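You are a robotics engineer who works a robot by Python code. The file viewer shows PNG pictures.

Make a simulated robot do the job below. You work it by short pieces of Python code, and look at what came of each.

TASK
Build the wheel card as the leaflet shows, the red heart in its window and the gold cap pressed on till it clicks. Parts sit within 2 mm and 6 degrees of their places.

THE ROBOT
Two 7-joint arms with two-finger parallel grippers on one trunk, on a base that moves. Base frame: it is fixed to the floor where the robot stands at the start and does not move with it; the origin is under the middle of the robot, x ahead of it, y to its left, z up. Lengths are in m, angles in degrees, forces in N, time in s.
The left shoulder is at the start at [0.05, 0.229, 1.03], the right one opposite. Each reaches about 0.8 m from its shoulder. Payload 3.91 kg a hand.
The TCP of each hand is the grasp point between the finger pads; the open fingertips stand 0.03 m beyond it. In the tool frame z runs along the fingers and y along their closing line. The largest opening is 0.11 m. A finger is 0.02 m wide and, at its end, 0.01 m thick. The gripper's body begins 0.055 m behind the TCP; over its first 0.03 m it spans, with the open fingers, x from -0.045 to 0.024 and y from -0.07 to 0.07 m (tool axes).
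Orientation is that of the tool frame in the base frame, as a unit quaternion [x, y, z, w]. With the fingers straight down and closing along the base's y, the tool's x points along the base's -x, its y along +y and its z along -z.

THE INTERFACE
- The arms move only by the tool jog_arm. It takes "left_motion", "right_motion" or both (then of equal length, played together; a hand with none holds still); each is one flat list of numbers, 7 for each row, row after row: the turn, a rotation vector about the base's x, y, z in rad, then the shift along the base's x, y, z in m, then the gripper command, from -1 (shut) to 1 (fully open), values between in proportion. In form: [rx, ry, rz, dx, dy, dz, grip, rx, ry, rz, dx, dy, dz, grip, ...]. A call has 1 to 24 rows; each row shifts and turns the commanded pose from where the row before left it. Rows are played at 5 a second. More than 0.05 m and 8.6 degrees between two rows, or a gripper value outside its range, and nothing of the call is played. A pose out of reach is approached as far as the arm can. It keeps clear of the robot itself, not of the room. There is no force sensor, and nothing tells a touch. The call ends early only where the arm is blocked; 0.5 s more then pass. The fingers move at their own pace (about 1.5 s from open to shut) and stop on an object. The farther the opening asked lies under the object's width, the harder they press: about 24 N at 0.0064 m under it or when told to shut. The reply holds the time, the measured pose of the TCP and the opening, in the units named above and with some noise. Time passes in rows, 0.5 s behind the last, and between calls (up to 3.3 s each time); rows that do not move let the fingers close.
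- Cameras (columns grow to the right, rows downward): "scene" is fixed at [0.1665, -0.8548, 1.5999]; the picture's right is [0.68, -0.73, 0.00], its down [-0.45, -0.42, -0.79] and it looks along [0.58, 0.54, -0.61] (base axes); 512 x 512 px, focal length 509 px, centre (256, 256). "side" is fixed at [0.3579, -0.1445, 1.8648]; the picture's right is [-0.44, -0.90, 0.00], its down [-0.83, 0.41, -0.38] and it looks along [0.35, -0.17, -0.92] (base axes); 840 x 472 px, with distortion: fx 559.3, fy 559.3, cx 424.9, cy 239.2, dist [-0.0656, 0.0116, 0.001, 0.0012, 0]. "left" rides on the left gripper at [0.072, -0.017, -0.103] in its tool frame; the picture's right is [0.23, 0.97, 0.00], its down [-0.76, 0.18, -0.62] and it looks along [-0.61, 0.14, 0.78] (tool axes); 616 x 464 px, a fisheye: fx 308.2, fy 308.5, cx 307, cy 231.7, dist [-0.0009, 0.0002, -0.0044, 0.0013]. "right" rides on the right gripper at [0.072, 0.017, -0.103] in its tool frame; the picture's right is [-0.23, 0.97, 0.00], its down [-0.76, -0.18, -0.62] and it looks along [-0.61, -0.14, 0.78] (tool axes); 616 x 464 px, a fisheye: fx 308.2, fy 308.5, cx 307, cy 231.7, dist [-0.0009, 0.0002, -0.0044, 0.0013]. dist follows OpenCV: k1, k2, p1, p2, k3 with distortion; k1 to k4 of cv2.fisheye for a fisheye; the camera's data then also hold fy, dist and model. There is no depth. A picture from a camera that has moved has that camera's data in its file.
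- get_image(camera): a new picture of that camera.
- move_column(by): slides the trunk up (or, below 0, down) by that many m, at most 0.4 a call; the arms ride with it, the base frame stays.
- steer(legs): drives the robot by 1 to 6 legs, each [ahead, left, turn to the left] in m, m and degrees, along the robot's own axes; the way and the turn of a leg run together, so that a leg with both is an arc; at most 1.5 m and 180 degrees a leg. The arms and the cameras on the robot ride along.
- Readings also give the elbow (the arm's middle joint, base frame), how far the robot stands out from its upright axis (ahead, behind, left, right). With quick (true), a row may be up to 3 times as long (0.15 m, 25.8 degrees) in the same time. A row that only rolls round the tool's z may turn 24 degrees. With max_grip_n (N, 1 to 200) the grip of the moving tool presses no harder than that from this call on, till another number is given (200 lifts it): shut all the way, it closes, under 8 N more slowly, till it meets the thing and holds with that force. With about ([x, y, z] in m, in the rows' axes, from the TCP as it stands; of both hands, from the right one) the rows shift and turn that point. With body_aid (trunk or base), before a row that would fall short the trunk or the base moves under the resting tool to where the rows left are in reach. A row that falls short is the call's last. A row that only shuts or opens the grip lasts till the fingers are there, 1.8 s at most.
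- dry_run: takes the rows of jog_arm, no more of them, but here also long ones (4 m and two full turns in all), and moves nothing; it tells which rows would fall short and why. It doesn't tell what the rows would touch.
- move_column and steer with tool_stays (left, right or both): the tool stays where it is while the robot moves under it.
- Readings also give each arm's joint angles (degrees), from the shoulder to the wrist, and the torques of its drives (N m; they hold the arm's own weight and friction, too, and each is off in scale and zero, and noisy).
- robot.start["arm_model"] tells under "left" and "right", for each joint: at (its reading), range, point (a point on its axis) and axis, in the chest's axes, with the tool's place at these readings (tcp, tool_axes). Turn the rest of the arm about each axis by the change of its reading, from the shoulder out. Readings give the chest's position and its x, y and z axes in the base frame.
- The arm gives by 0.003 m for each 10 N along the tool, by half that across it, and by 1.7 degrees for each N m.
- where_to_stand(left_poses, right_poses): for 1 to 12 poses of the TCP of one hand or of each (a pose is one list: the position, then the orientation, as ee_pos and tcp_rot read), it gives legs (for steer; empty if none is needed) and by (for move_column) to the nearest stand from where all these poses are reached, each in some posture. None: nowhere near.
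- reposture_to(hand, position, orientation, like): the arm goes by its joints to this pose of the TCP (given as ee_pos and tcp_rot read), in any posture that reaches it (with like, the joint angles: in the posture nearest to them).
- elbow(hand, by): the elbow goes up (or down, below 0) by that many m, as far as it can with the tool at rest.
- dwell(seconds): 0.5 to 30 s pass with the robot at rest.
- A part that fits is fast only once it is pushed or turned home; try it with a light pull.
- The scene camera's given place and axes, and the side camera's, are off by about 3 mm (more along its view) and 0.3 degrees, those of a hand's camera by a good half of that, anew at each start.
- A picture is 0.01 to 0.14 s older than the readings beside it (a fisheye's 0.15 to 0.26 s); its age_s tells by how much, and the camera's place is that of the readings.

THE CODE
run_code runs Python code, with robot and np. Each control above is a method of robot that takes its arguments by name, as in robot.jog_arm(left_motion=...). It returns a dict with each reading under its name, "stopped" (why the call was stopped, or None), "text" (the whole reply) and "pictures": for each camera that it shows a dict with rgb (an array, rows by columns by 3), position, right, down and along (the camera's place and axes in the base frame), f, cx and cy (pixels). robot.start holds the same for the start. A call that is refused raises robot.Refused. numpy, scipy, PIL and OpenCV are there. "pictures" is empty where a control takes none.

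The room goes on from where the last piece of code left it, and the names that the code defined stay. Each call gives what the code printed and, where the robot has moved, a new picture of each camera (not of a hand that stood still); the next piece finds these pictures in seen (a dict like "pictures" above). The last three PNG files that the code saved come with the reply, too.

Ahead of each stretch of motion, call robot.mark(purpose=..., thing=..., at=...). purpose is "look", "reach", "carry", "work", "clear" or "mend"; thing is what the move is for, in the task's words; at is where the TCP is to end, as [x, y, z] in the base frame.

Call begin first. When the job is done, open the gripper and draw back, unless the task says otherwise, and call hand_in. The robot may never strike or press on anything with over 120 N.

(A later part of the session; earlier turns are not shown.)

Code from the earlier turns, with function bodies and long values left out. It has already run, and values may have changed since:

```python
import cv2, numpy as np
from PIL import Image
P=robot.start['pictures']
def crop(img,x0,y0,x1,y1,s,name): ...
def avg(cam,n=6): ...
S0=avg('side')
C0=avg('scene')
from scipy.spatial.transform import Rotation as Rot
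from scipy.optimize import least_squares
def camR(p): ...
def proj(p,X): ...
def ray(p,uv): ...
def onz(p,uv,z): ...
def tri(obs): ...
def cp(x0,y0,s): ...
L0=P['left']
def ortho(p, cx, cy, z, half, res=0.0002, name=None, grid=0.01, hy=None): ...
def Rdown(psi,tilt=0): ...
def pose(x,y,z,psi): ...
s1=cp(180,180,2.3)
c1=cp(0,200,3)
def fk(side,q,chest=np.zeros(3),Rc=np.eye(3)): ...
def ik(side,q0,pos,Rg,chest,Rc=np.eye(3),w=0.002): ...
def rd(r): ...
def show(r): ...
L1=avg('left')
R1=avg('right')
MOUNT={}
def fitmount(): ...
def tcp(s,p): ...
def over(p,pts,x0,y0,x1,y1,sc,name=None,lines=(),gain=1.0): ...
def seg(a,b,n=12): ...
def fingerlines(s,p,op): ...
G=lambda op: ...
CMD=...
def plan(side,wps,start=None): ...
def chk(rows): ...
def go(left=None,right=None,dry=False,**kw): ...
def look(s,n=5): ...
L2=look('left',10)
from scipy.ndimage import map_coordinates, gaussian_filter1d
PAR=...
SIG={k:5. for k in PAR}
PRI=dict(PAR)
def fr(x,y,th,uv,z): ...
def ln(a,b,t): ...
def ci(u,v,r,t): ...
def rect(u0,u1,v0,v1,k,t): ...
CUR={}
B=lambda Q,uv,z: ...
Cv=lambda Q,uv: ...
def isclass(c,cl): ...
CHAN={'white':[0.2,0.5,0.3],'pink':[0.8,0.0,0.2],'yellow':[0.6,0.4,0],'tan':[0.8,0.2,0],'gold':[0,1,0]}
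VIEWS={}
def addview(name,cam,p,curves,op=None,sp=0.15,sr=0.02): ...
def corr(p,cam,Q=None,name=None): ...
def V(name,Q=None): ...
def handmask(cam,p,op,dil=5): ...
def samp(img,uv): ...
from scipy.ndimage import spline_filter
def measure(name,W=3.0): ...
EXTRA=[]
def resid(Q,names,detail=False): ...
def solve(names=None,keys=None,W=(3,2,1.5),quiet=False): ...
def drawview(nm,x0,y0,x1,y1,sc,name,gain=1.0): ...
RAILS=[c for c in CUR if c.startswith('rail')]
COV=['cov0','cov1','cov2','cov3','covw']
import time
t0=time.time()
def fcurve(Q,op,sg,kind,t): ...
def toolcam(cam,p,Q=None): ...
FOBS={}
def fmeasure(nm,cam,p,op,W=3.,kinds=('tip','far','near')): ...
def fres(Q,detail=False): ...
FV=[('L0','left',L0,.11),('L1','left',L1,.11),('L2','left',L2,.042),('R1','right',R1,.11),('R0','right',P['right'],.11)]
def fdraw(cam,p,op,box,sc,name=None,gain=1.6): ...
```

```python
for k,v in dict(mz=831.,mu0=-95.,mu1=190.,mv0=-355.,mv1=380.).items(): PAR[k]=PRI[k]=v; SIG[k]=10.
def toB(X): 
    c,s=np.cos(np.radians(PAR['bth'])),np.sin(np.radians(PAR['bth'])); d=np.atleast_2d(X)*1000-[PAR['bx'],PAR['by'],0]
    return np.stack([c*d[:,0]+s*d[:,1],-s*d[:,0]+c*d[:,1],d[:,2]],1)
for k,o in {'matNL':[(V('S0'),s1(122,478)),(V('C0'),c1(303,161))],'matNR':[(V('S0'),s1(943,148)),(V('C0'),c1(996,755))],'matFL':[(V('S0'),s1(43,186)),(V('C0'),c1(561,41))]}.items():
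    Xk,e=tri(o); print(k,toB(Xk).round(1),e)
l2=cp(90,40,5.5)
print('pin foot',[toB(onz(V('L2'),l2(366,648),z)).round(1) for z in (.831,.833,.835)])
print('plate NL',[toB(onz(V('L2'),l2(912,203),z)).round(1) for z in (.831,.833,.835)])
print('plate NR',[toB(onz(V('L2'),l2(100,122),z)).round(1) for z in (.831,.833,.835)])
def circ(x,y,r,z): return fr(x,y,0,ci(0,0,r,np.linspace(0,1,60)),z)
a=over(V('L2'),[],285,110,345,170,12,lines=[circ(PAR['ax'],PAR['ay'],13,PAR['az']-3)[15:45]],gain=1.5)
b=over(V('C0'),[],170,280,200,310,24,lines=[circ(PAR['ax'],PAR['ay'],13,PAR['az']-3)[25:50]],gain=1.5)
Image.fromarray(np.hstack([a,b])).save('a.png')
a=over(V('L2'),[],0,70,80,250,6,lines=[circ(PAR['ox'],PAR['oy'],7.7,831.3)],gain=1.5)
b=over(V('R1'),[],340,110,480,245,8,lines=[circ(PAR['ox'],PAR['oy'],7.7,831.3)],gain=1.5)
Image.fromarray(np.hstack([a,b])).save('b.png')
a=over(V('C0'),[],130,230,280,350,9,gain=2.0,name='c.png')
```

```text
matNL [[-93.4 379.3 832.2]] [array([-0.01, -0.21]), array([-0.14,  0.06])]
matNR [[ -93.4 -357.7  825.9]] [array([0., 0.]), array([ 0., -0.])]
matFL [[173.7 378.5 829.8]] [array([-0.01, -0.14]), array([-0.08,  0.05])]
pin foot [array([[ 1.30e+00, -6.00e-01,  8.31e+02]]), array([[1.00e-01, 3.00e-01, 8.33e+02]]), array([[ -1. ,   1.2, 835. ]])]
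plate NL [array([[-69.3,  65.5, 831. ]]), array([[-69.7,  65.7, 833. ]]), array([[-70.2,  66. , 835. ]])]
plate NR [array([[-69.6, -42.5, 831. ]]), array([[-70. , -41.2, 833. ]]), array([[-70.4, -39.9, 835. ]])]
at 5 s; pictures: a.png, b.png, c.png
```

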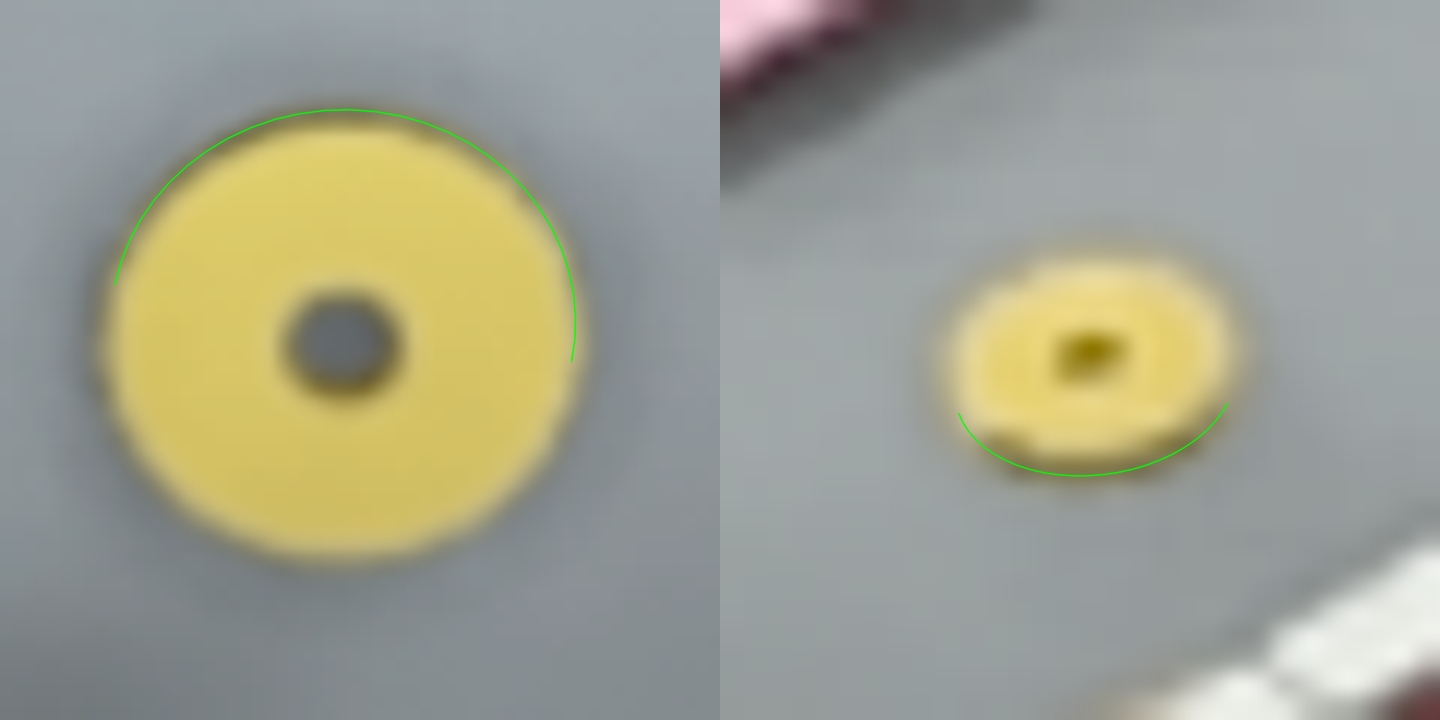

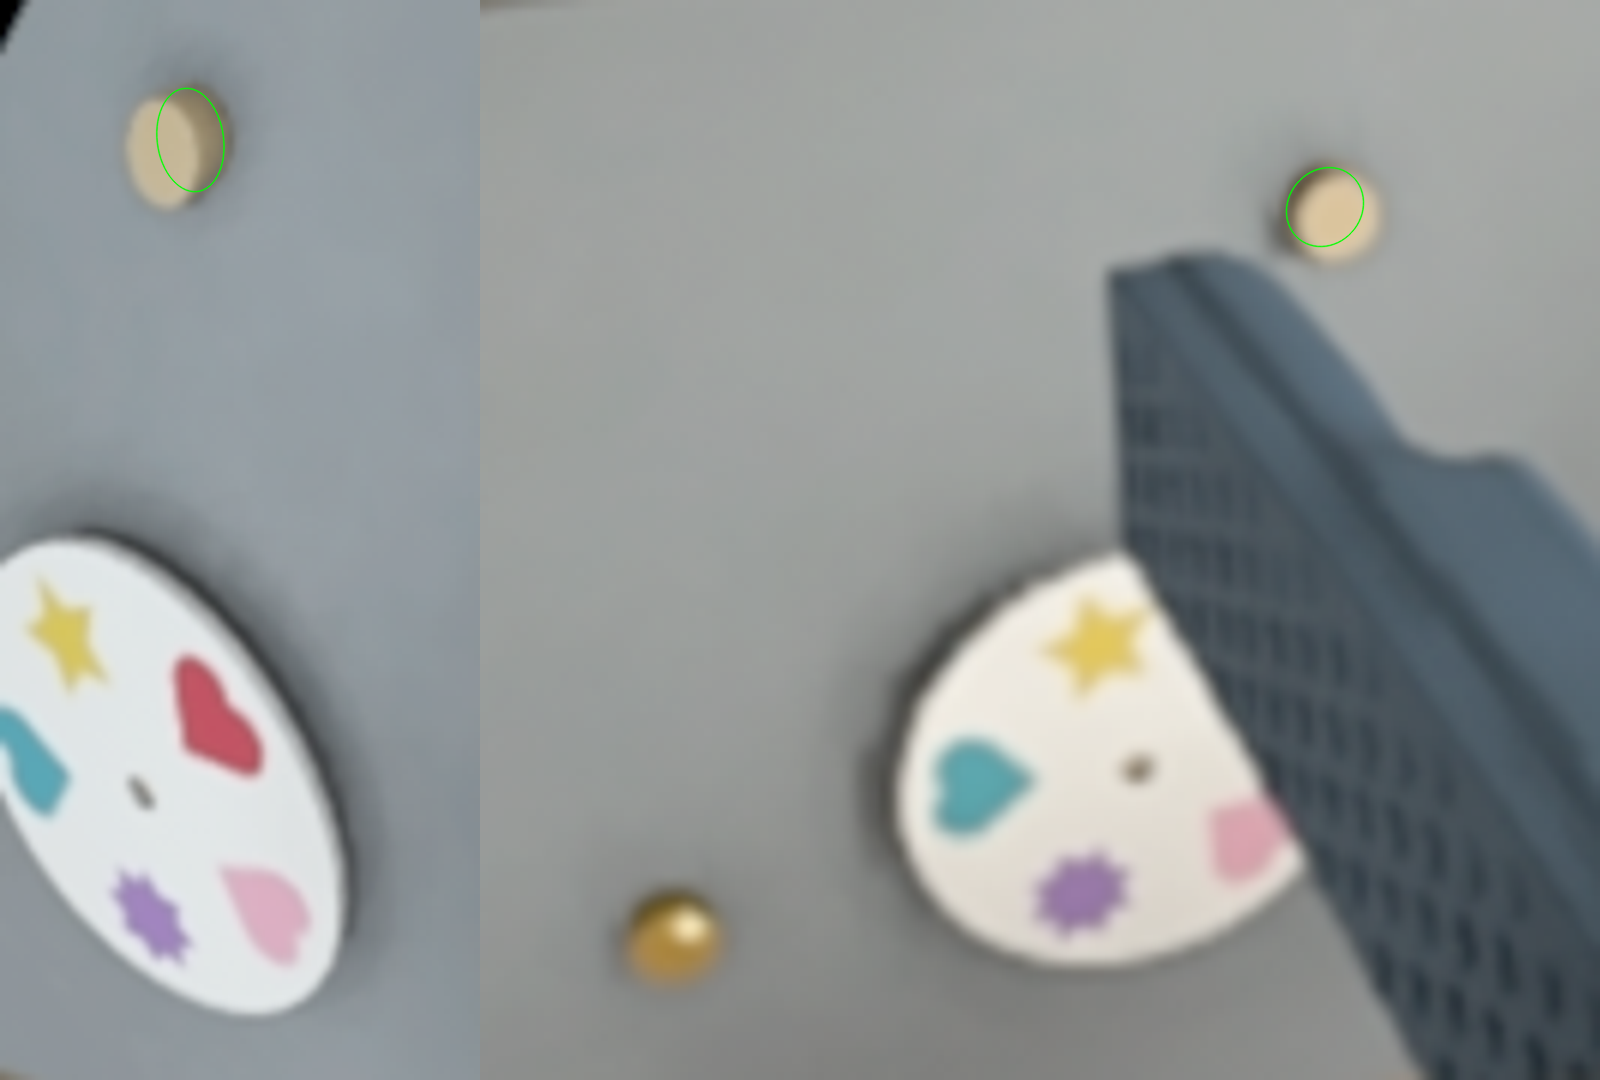

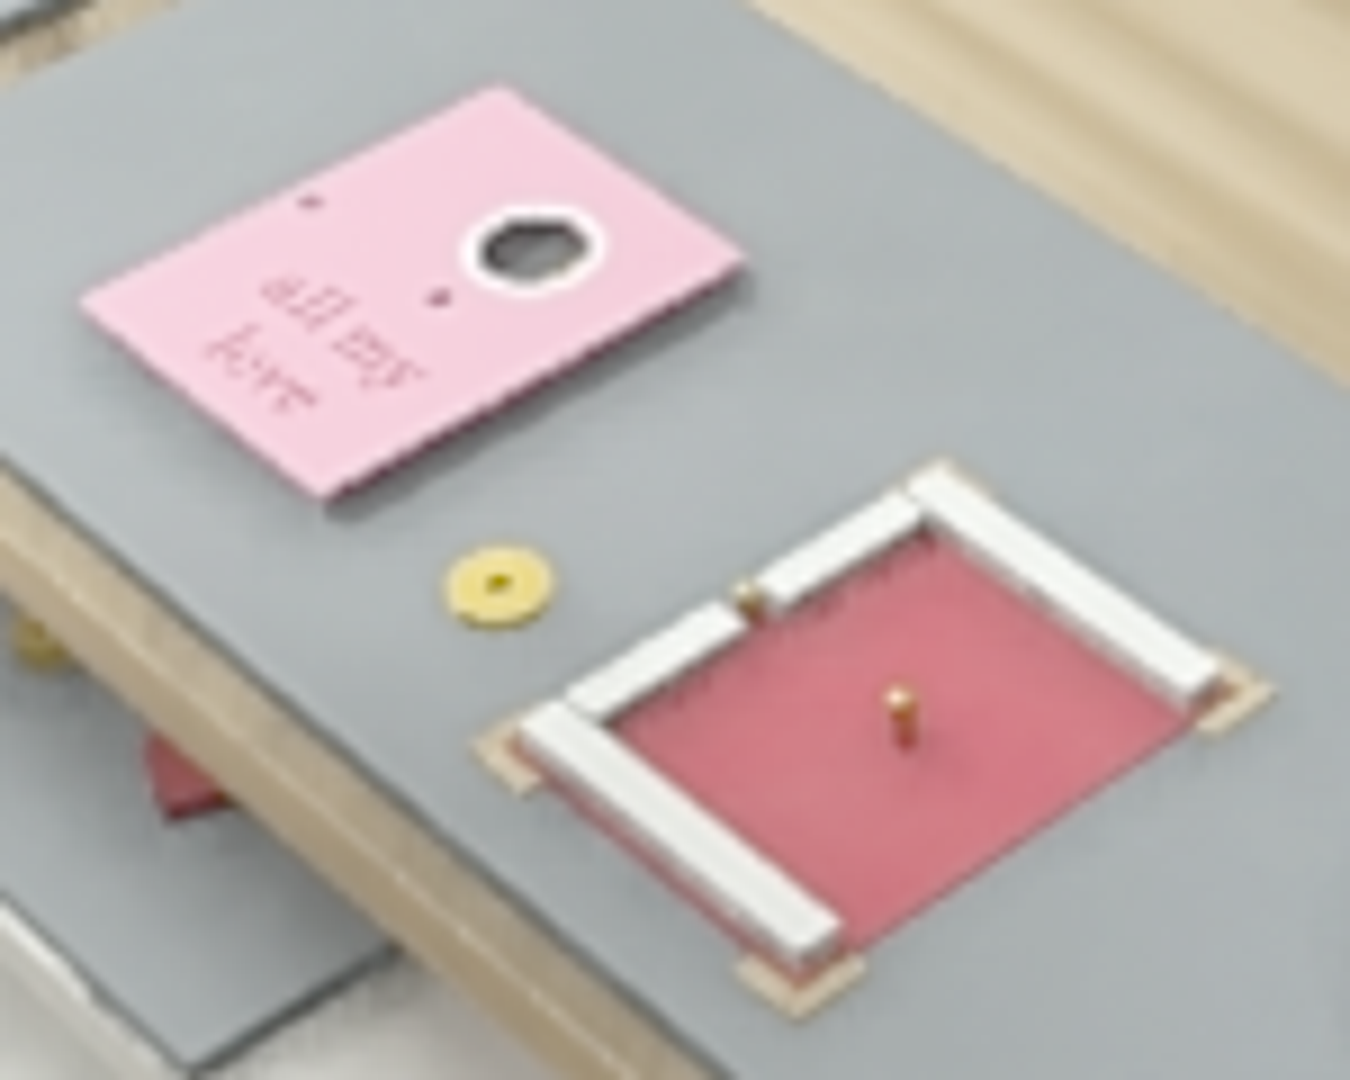

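```python
def true(nm):
    v=VIEWS[nm]; t,R=tcp(v['cam'],v['p']); e=np.array([PAR[nm+'_%d'%i] for i in range(6)])
    Re=Rot.from_rotvec(np.radians(e[3:])).as_matrix(); c=np.array(v['p']['position'])
    return c+e[:3]/1000+Re@(t-c),Re@R
def sync(nm,rot=False):
    s=VIEWS[nm]['cam']; t,R=true(nm); print('sync',s,'cmd',np.round(CMD[s][0],4),'true',t.round(4),'rot',np.degrees((Rot.from_matrix(R)*CMD[s][1].inv()).as_rotvec()).round(2))
    CMD[s][0]=t
    if rot: CMD[s][1]=Rot.from_matrix(R)
def locate(nm,cam,p,curves,op,keys=(),W=(4,2,1.5),sp=1.0,sr=0.1):
    addview(nm,cam,p,curves,op,sp=sp,sr=sr)
    solve([nm],[nm+'_%d'%i for i in range(6)]+list(keys),W=W)
sync('L2')
r=go(left=[([0.6801,-0.1635,0.880],None,None,3),([0.6801,-0.1635,0.8622],None,None,3)])
L3=look('left',8)
locate('L3','left',L3,RAILS+COV+['wash','washh','pin'],0.042)
print(true('L3')[0])
drawview('L3',0,40,616,330,2.4,'a.png')
over(V('L3'),[],230,130,400,270,8,name='b.png',gain=1.4);
```

```text
sync left cmd [ 0.679 -0.165  0.925] true [ 0.679  -0.1671  0.9267] rot [ 0.08 -0.1   0.18]
left n=6 maxd=0.0207 maxr=0.0
stopped: None t 6.4
left cmd [ 0.6801 -0.1635  0.8622] read [0.6797, -0.1646, 0.8621] [0.027, 1.0, -0.001, 0.0] open 0.0419 q [102.4, 22.8, -101.8, 96.4, -79.4, 81.9, -111.6] tq [10.06, -0.04, 4.78, -1.03, 0.02, -0.05, 0.11]
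left tcp by camera [ 0.6795 -0.1619  0.8612] rot err deg [ 0.18 -0.09  0.18]
L3 184 rms 0.27 med 0.15 [np.float64(0.62), np.float64(-0.33), np.float64(0.45), np.float64(-0.01), np.float64(0.09), np.float64(-0.0)]

[ 0.67992043 -0.16224098  0.86149018]
at 6 s; pictures: scene, left, side, a.png, b.png
```

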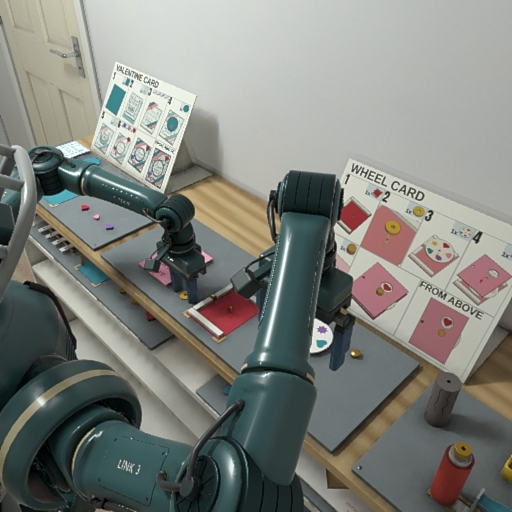

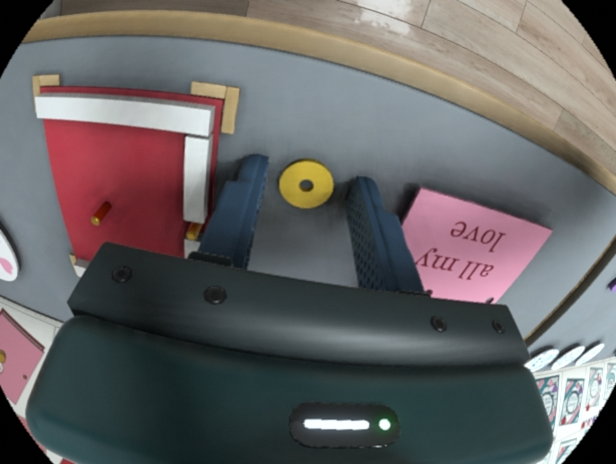

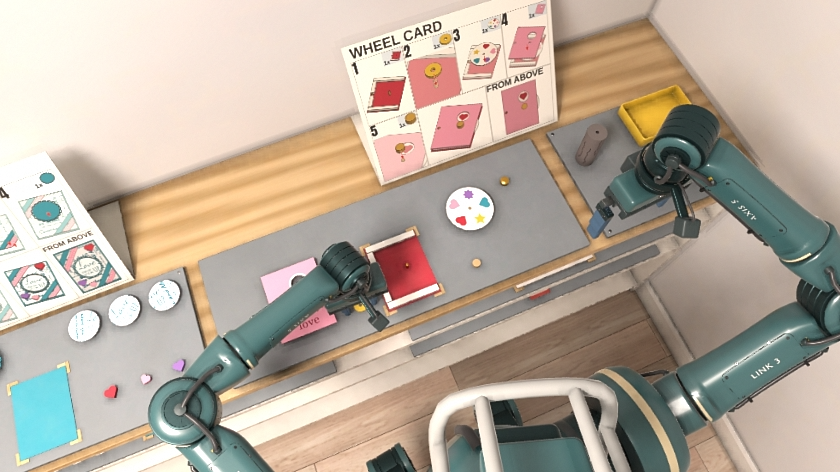

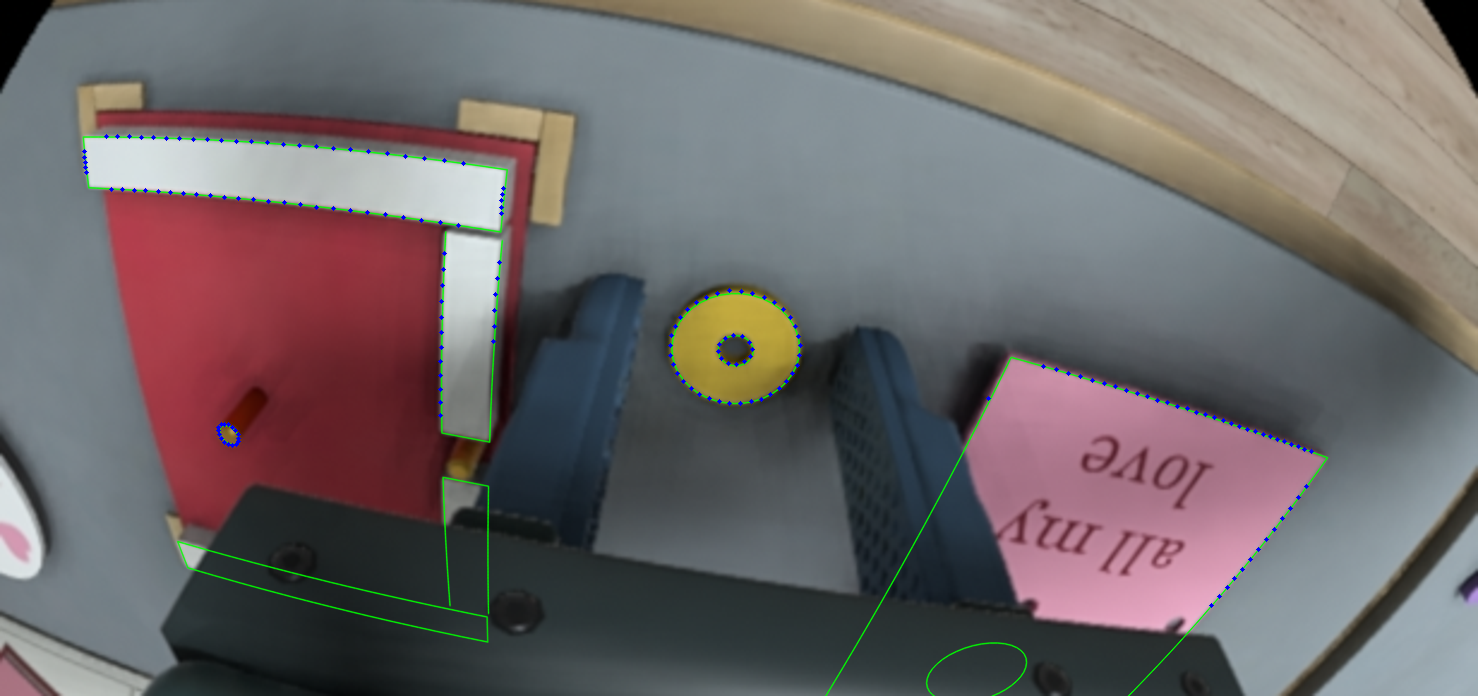

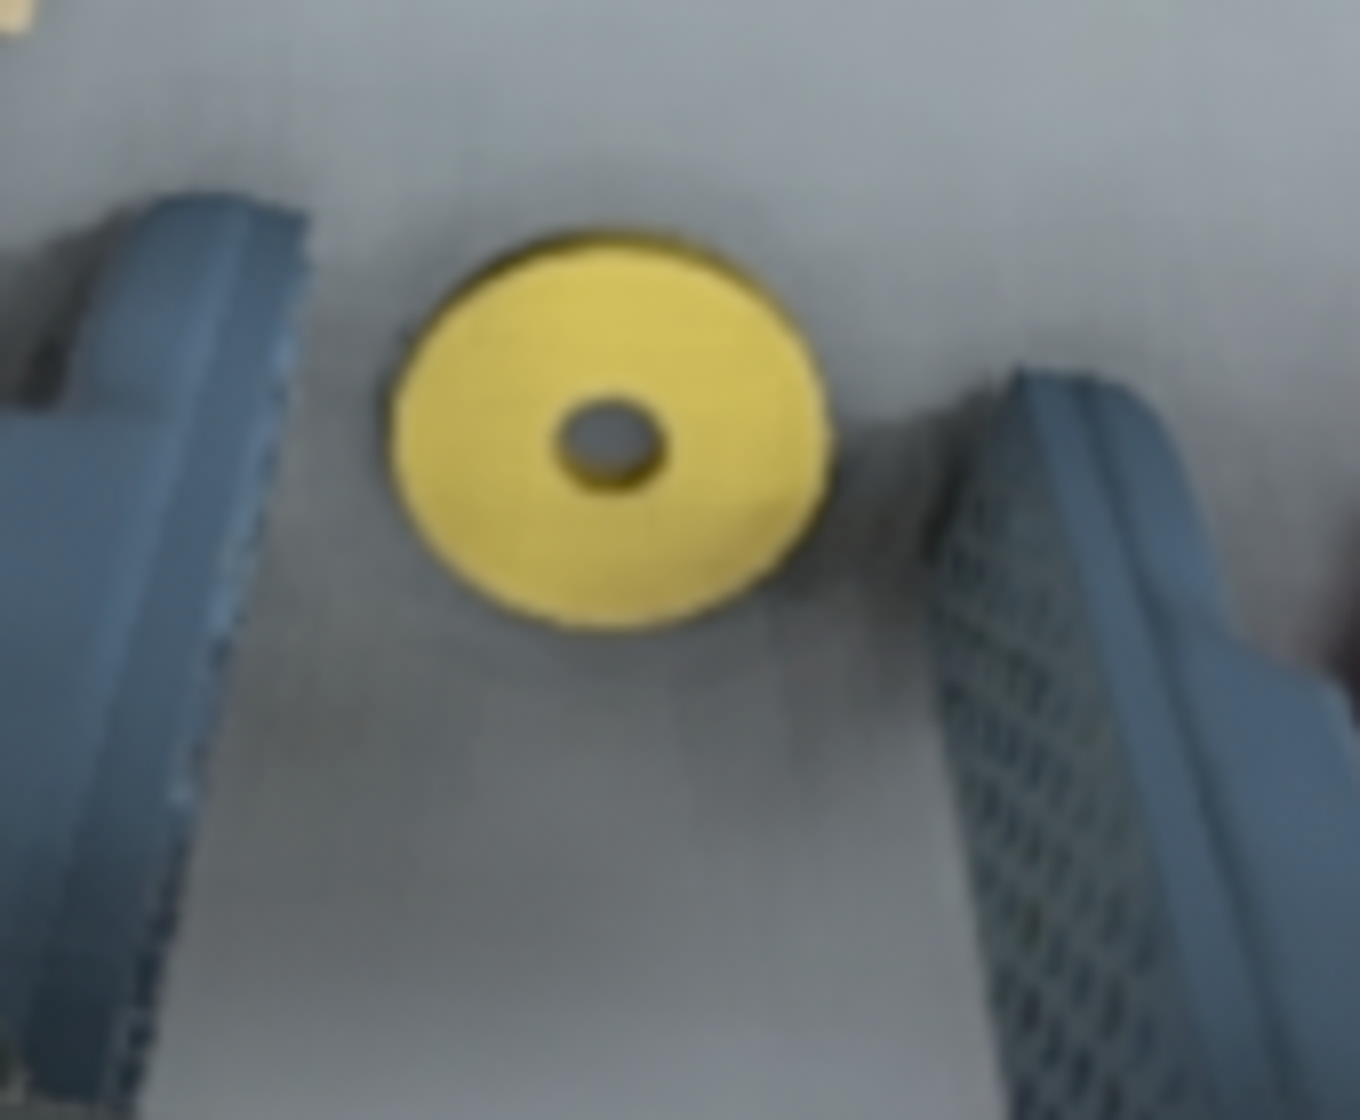

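```python
sync('L3')
r=go(left=[(None,None,-1.0,1)],max_grip_n=15)
robot.mark(purpose='carry',thing='yellow washer',at=[0.710,-0.2764,0.864])
r=go(left=[([0.681,-0.166,0.890],None,None,3),([0.700,-0.240,0.915],None,None,3),([0.7102,-0.2764,0.909],None,None,4)])
L4=look('left',8)
locate('L4','left',L4,RAILS+COV+['wheel','wood','pin','pin2'],0.026)
print(true('L4')[0])
drawview('L4',0,40,616,330,2.4,'a.png')
over(V('L4'),[],240,100,390,250,8,name='b.png',gain=1.4);
```

```text
sync left cmd [ 0.6801 -0.1635  0.8622] true [ 0.6799 -0.1622  0.8615] rot [ 0.17 -0.    0.18]
left n=1 maxd=0.0000 maxr=0.0
stopped: None t 7.6
left cmd [ 0.6799 -0.1622  0.8615] read [0.6796, -0.1647, 0.8621] [0.027, 1.0, -0.001, 0.0] open 0.0251 q [102.5, 22.8, -101.8, 96.4, -79.4, 81.9, -111.6] tq [9.7, -0.81, 4.48, -1.57, 0.04, -0.05, 0.07]
left n=10 maxd=0.0346 maxr=0.0
stopped: None t 9.9
left cmd [ 0.7102 -0.2764  0.909 ] read [0.711, -0.277, 0.9088] [0.027, 1.0, -0.002, 0.004] open 0.0236 q [103.6, 0.9, -96.9, 70.5, -75.2, 88.1, -114.7] tq [11.53, 0.6, 4.71, -2.23, -0.07, -0.12, 0.06]
left tcp by camera [ 0.7102 -0.2771  0.9084] rot err deg [-0.18 -0.2   0.24]
L4 341 rms 0.23 med 0.10 [np.float64(0.16), np.float64(1.05), np.float64(-0.88), np.float64(0.03), np.float64(-0.01), np.float64(-0.07)]

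[ 0.71044487 -0.2760574   0.90755767]
at 10 s; pictures: scene, left, side, a.png, b.png
```

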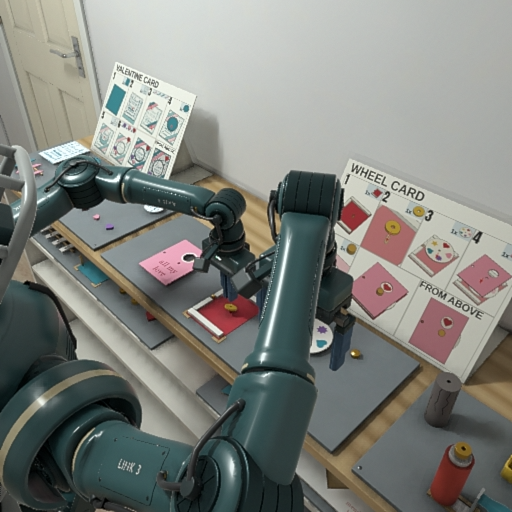

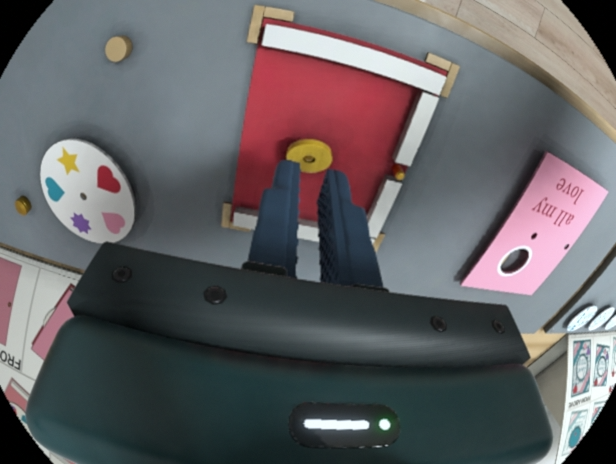

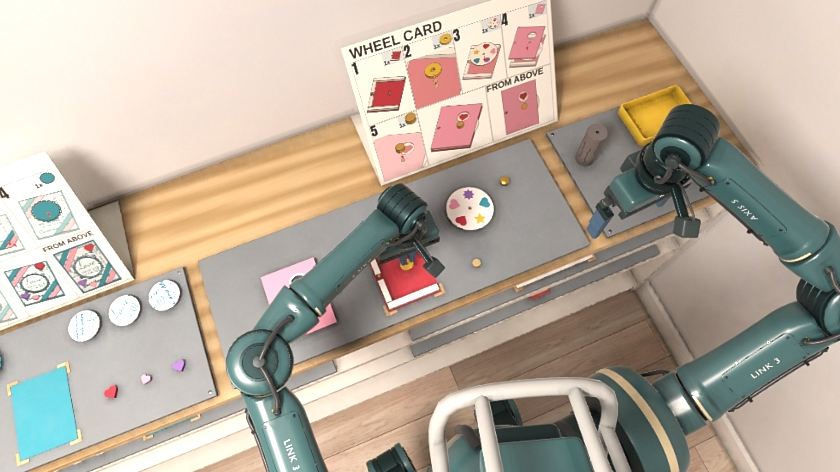

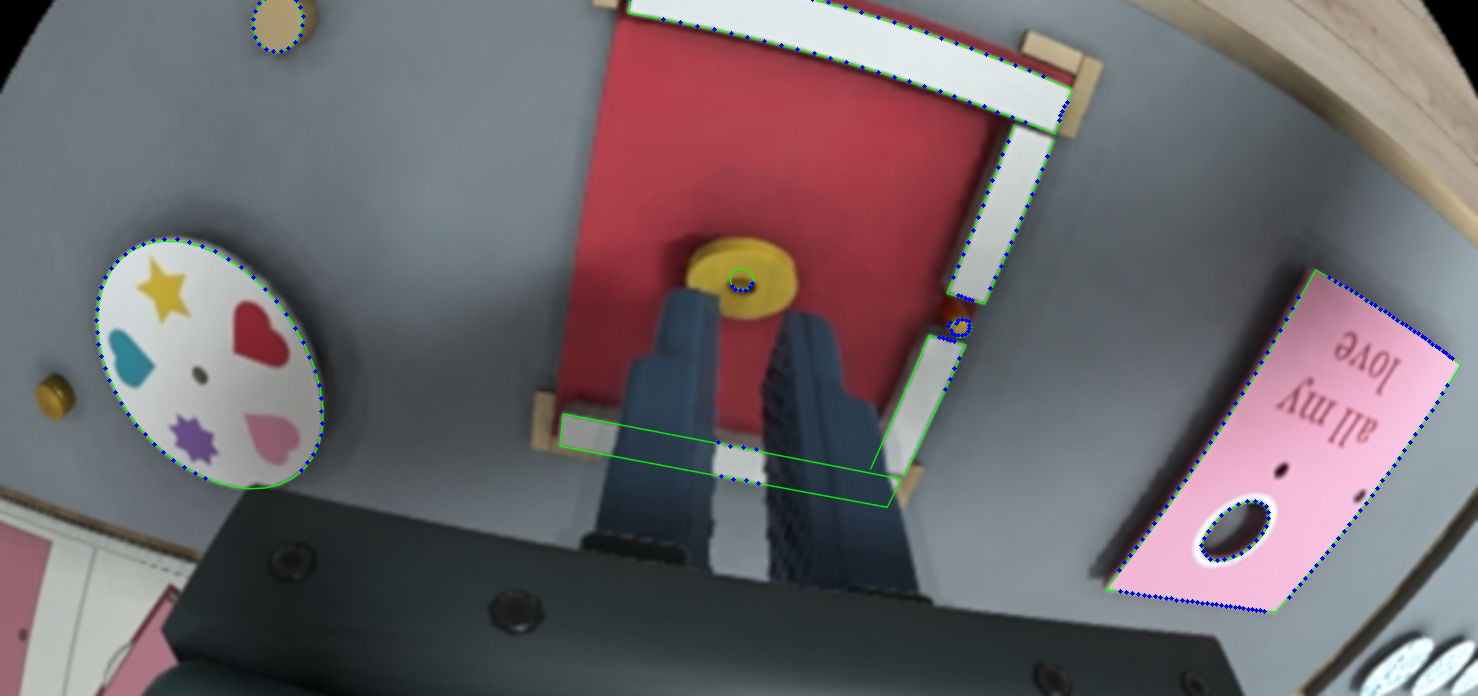

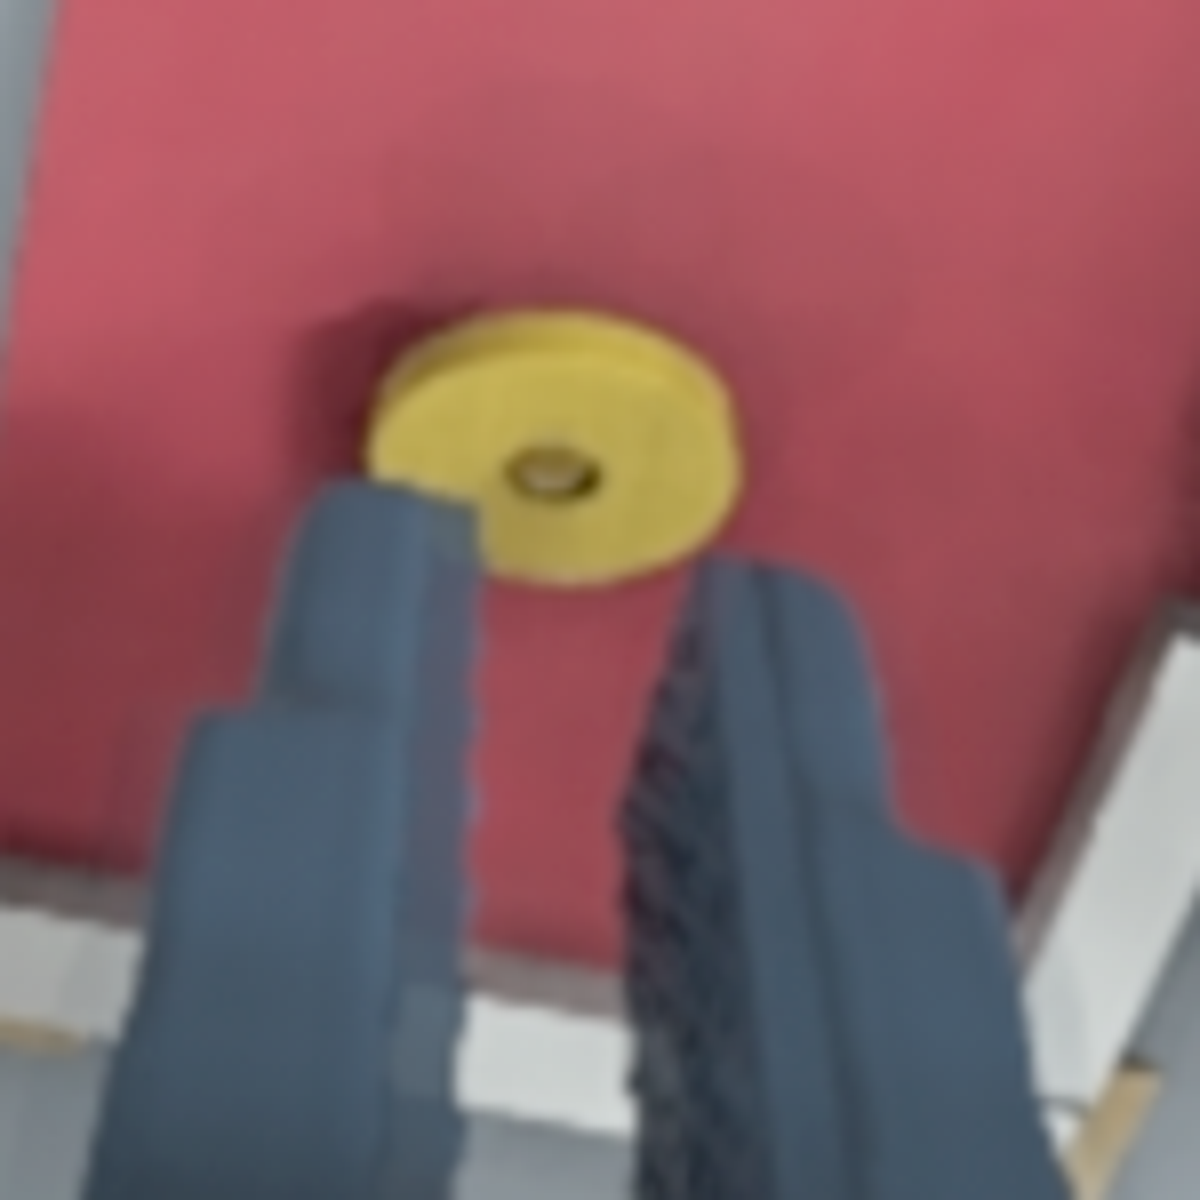

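```python
r=robot.get_image(camera='left'); print(r['text'], r['taken']); La=r['pictures']['left']; print(La['age_s'],La['position'])
Sa=avg('side',3); Ca=avg('scene',3)
over(La,[],240,100,390,250,8,name='a.png',gain=1.4)
crop(Ca['rgb'],190,260,280,345,12,'b.png'); crop(Sa['rgb'],360,210,460,315,10,'c.png')
```

```text
taken 
0.214 [ 0.6376 -0.2894  1.0112]
at 10 s; pictures: a.png, b.png, c.png
```

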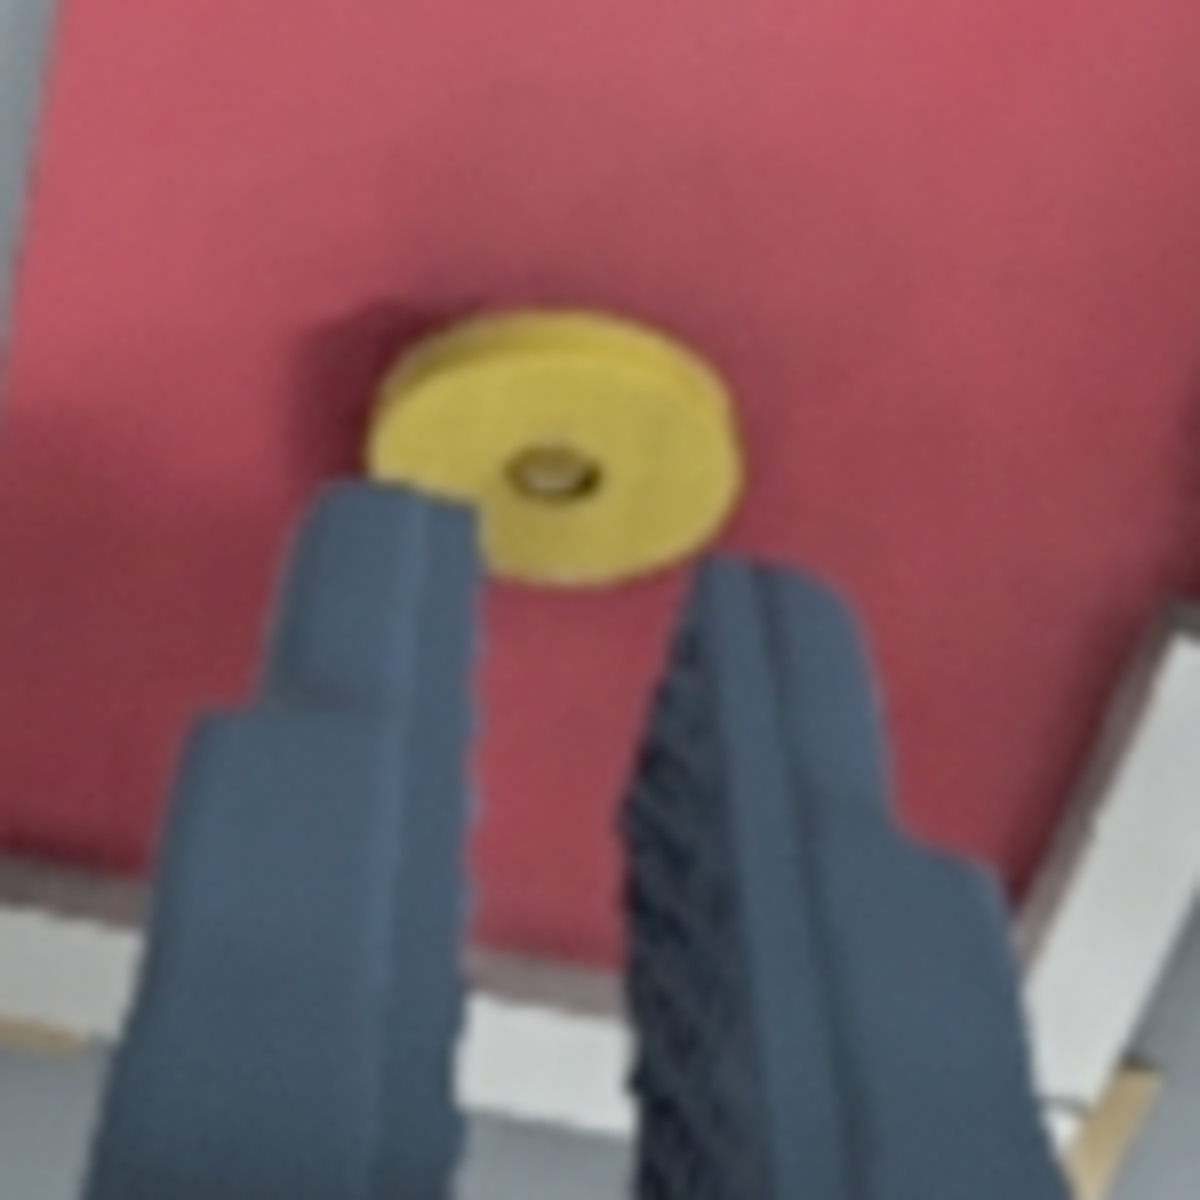

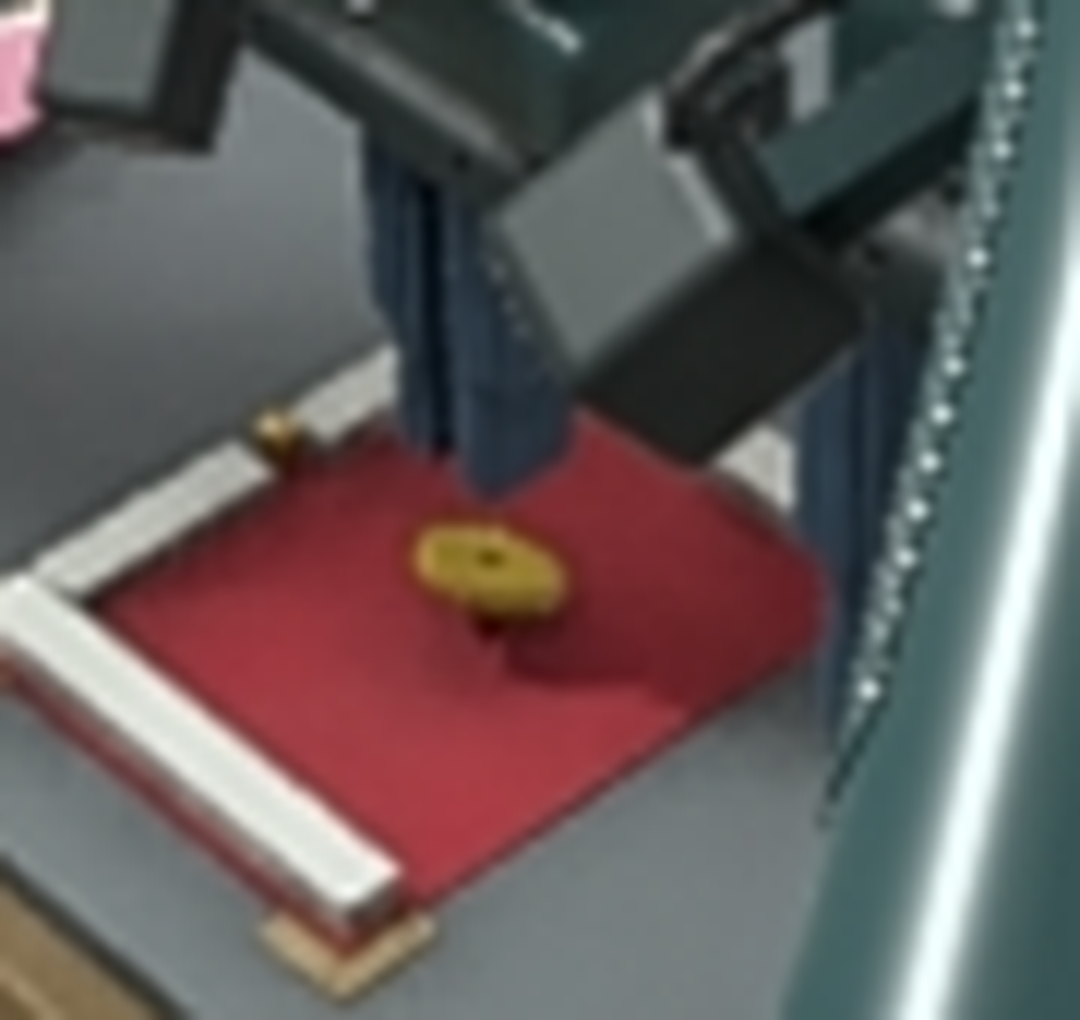

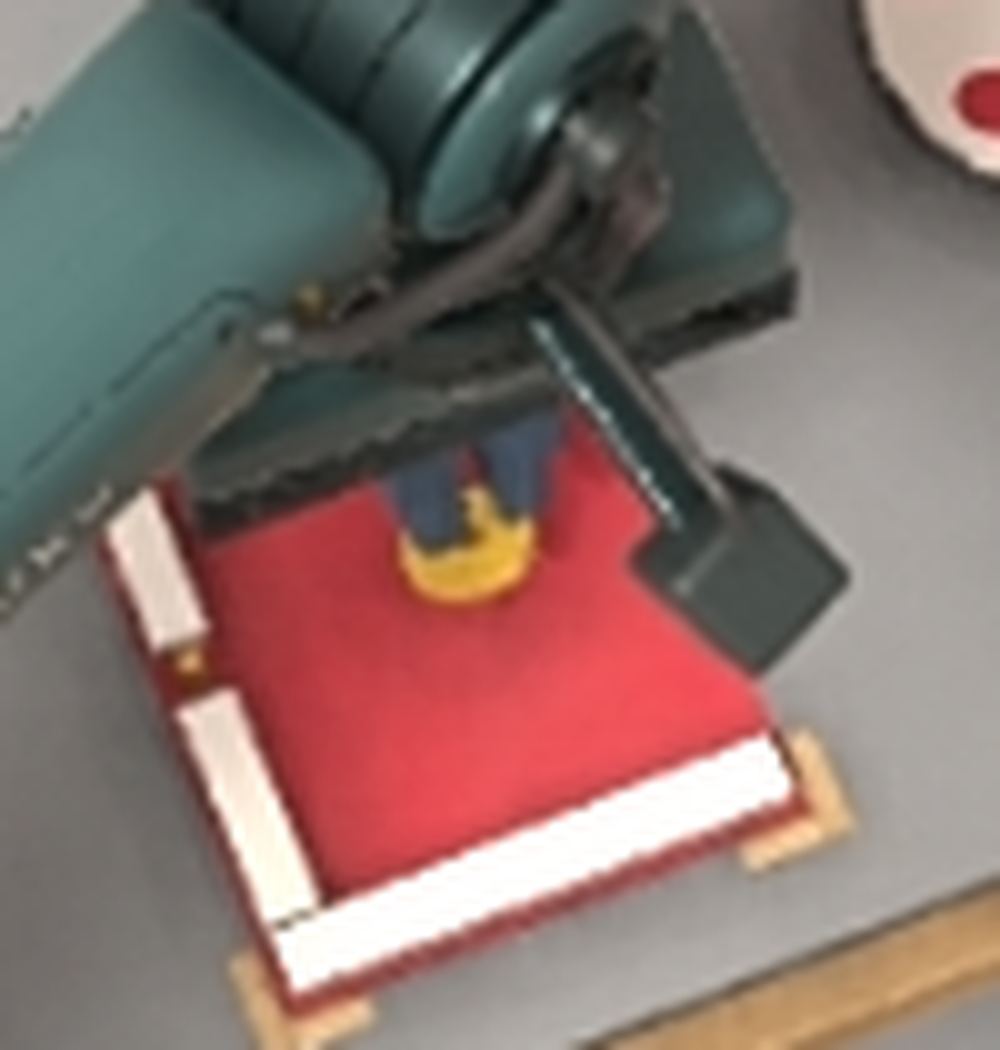

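```python
robot.mark(purpose='mend',thing='yellow washer',at=[0.7102,-0.2764,0.908])
r=go(left=[(None,None,G(0.036),1)])
L5=look('left',8)
over(L5,[],240,100,390,250,8,name='a.png',gain=1.4)
Ca=avg('scene',3); crop(Ca['rgb'],190,260,280,345,12,'b.png')
```

```text
left n=1 maxd=0.0000 maxr=0.0
stopped: None t 11.2
left cmd [ 0.7102 -0.2764  0.909 ] read [0.7113, -0.2779, 0.9083] [0.027, 1.0, 0.0, -0.001] open 0.036 q [103.5, 0.5, -96.9, 69.9, -75.0, 88.6, -114.8] tq [11.34, 0.62, 5.0, -2.4, 0.07, -0.08, 0.06]
left tcp by camera [ 0.7098 -0.2791  0.9085] rot err deg [0.17 0.12 0.21]
at 11 s; pictures: scene, left, side, a.png, b.png
```

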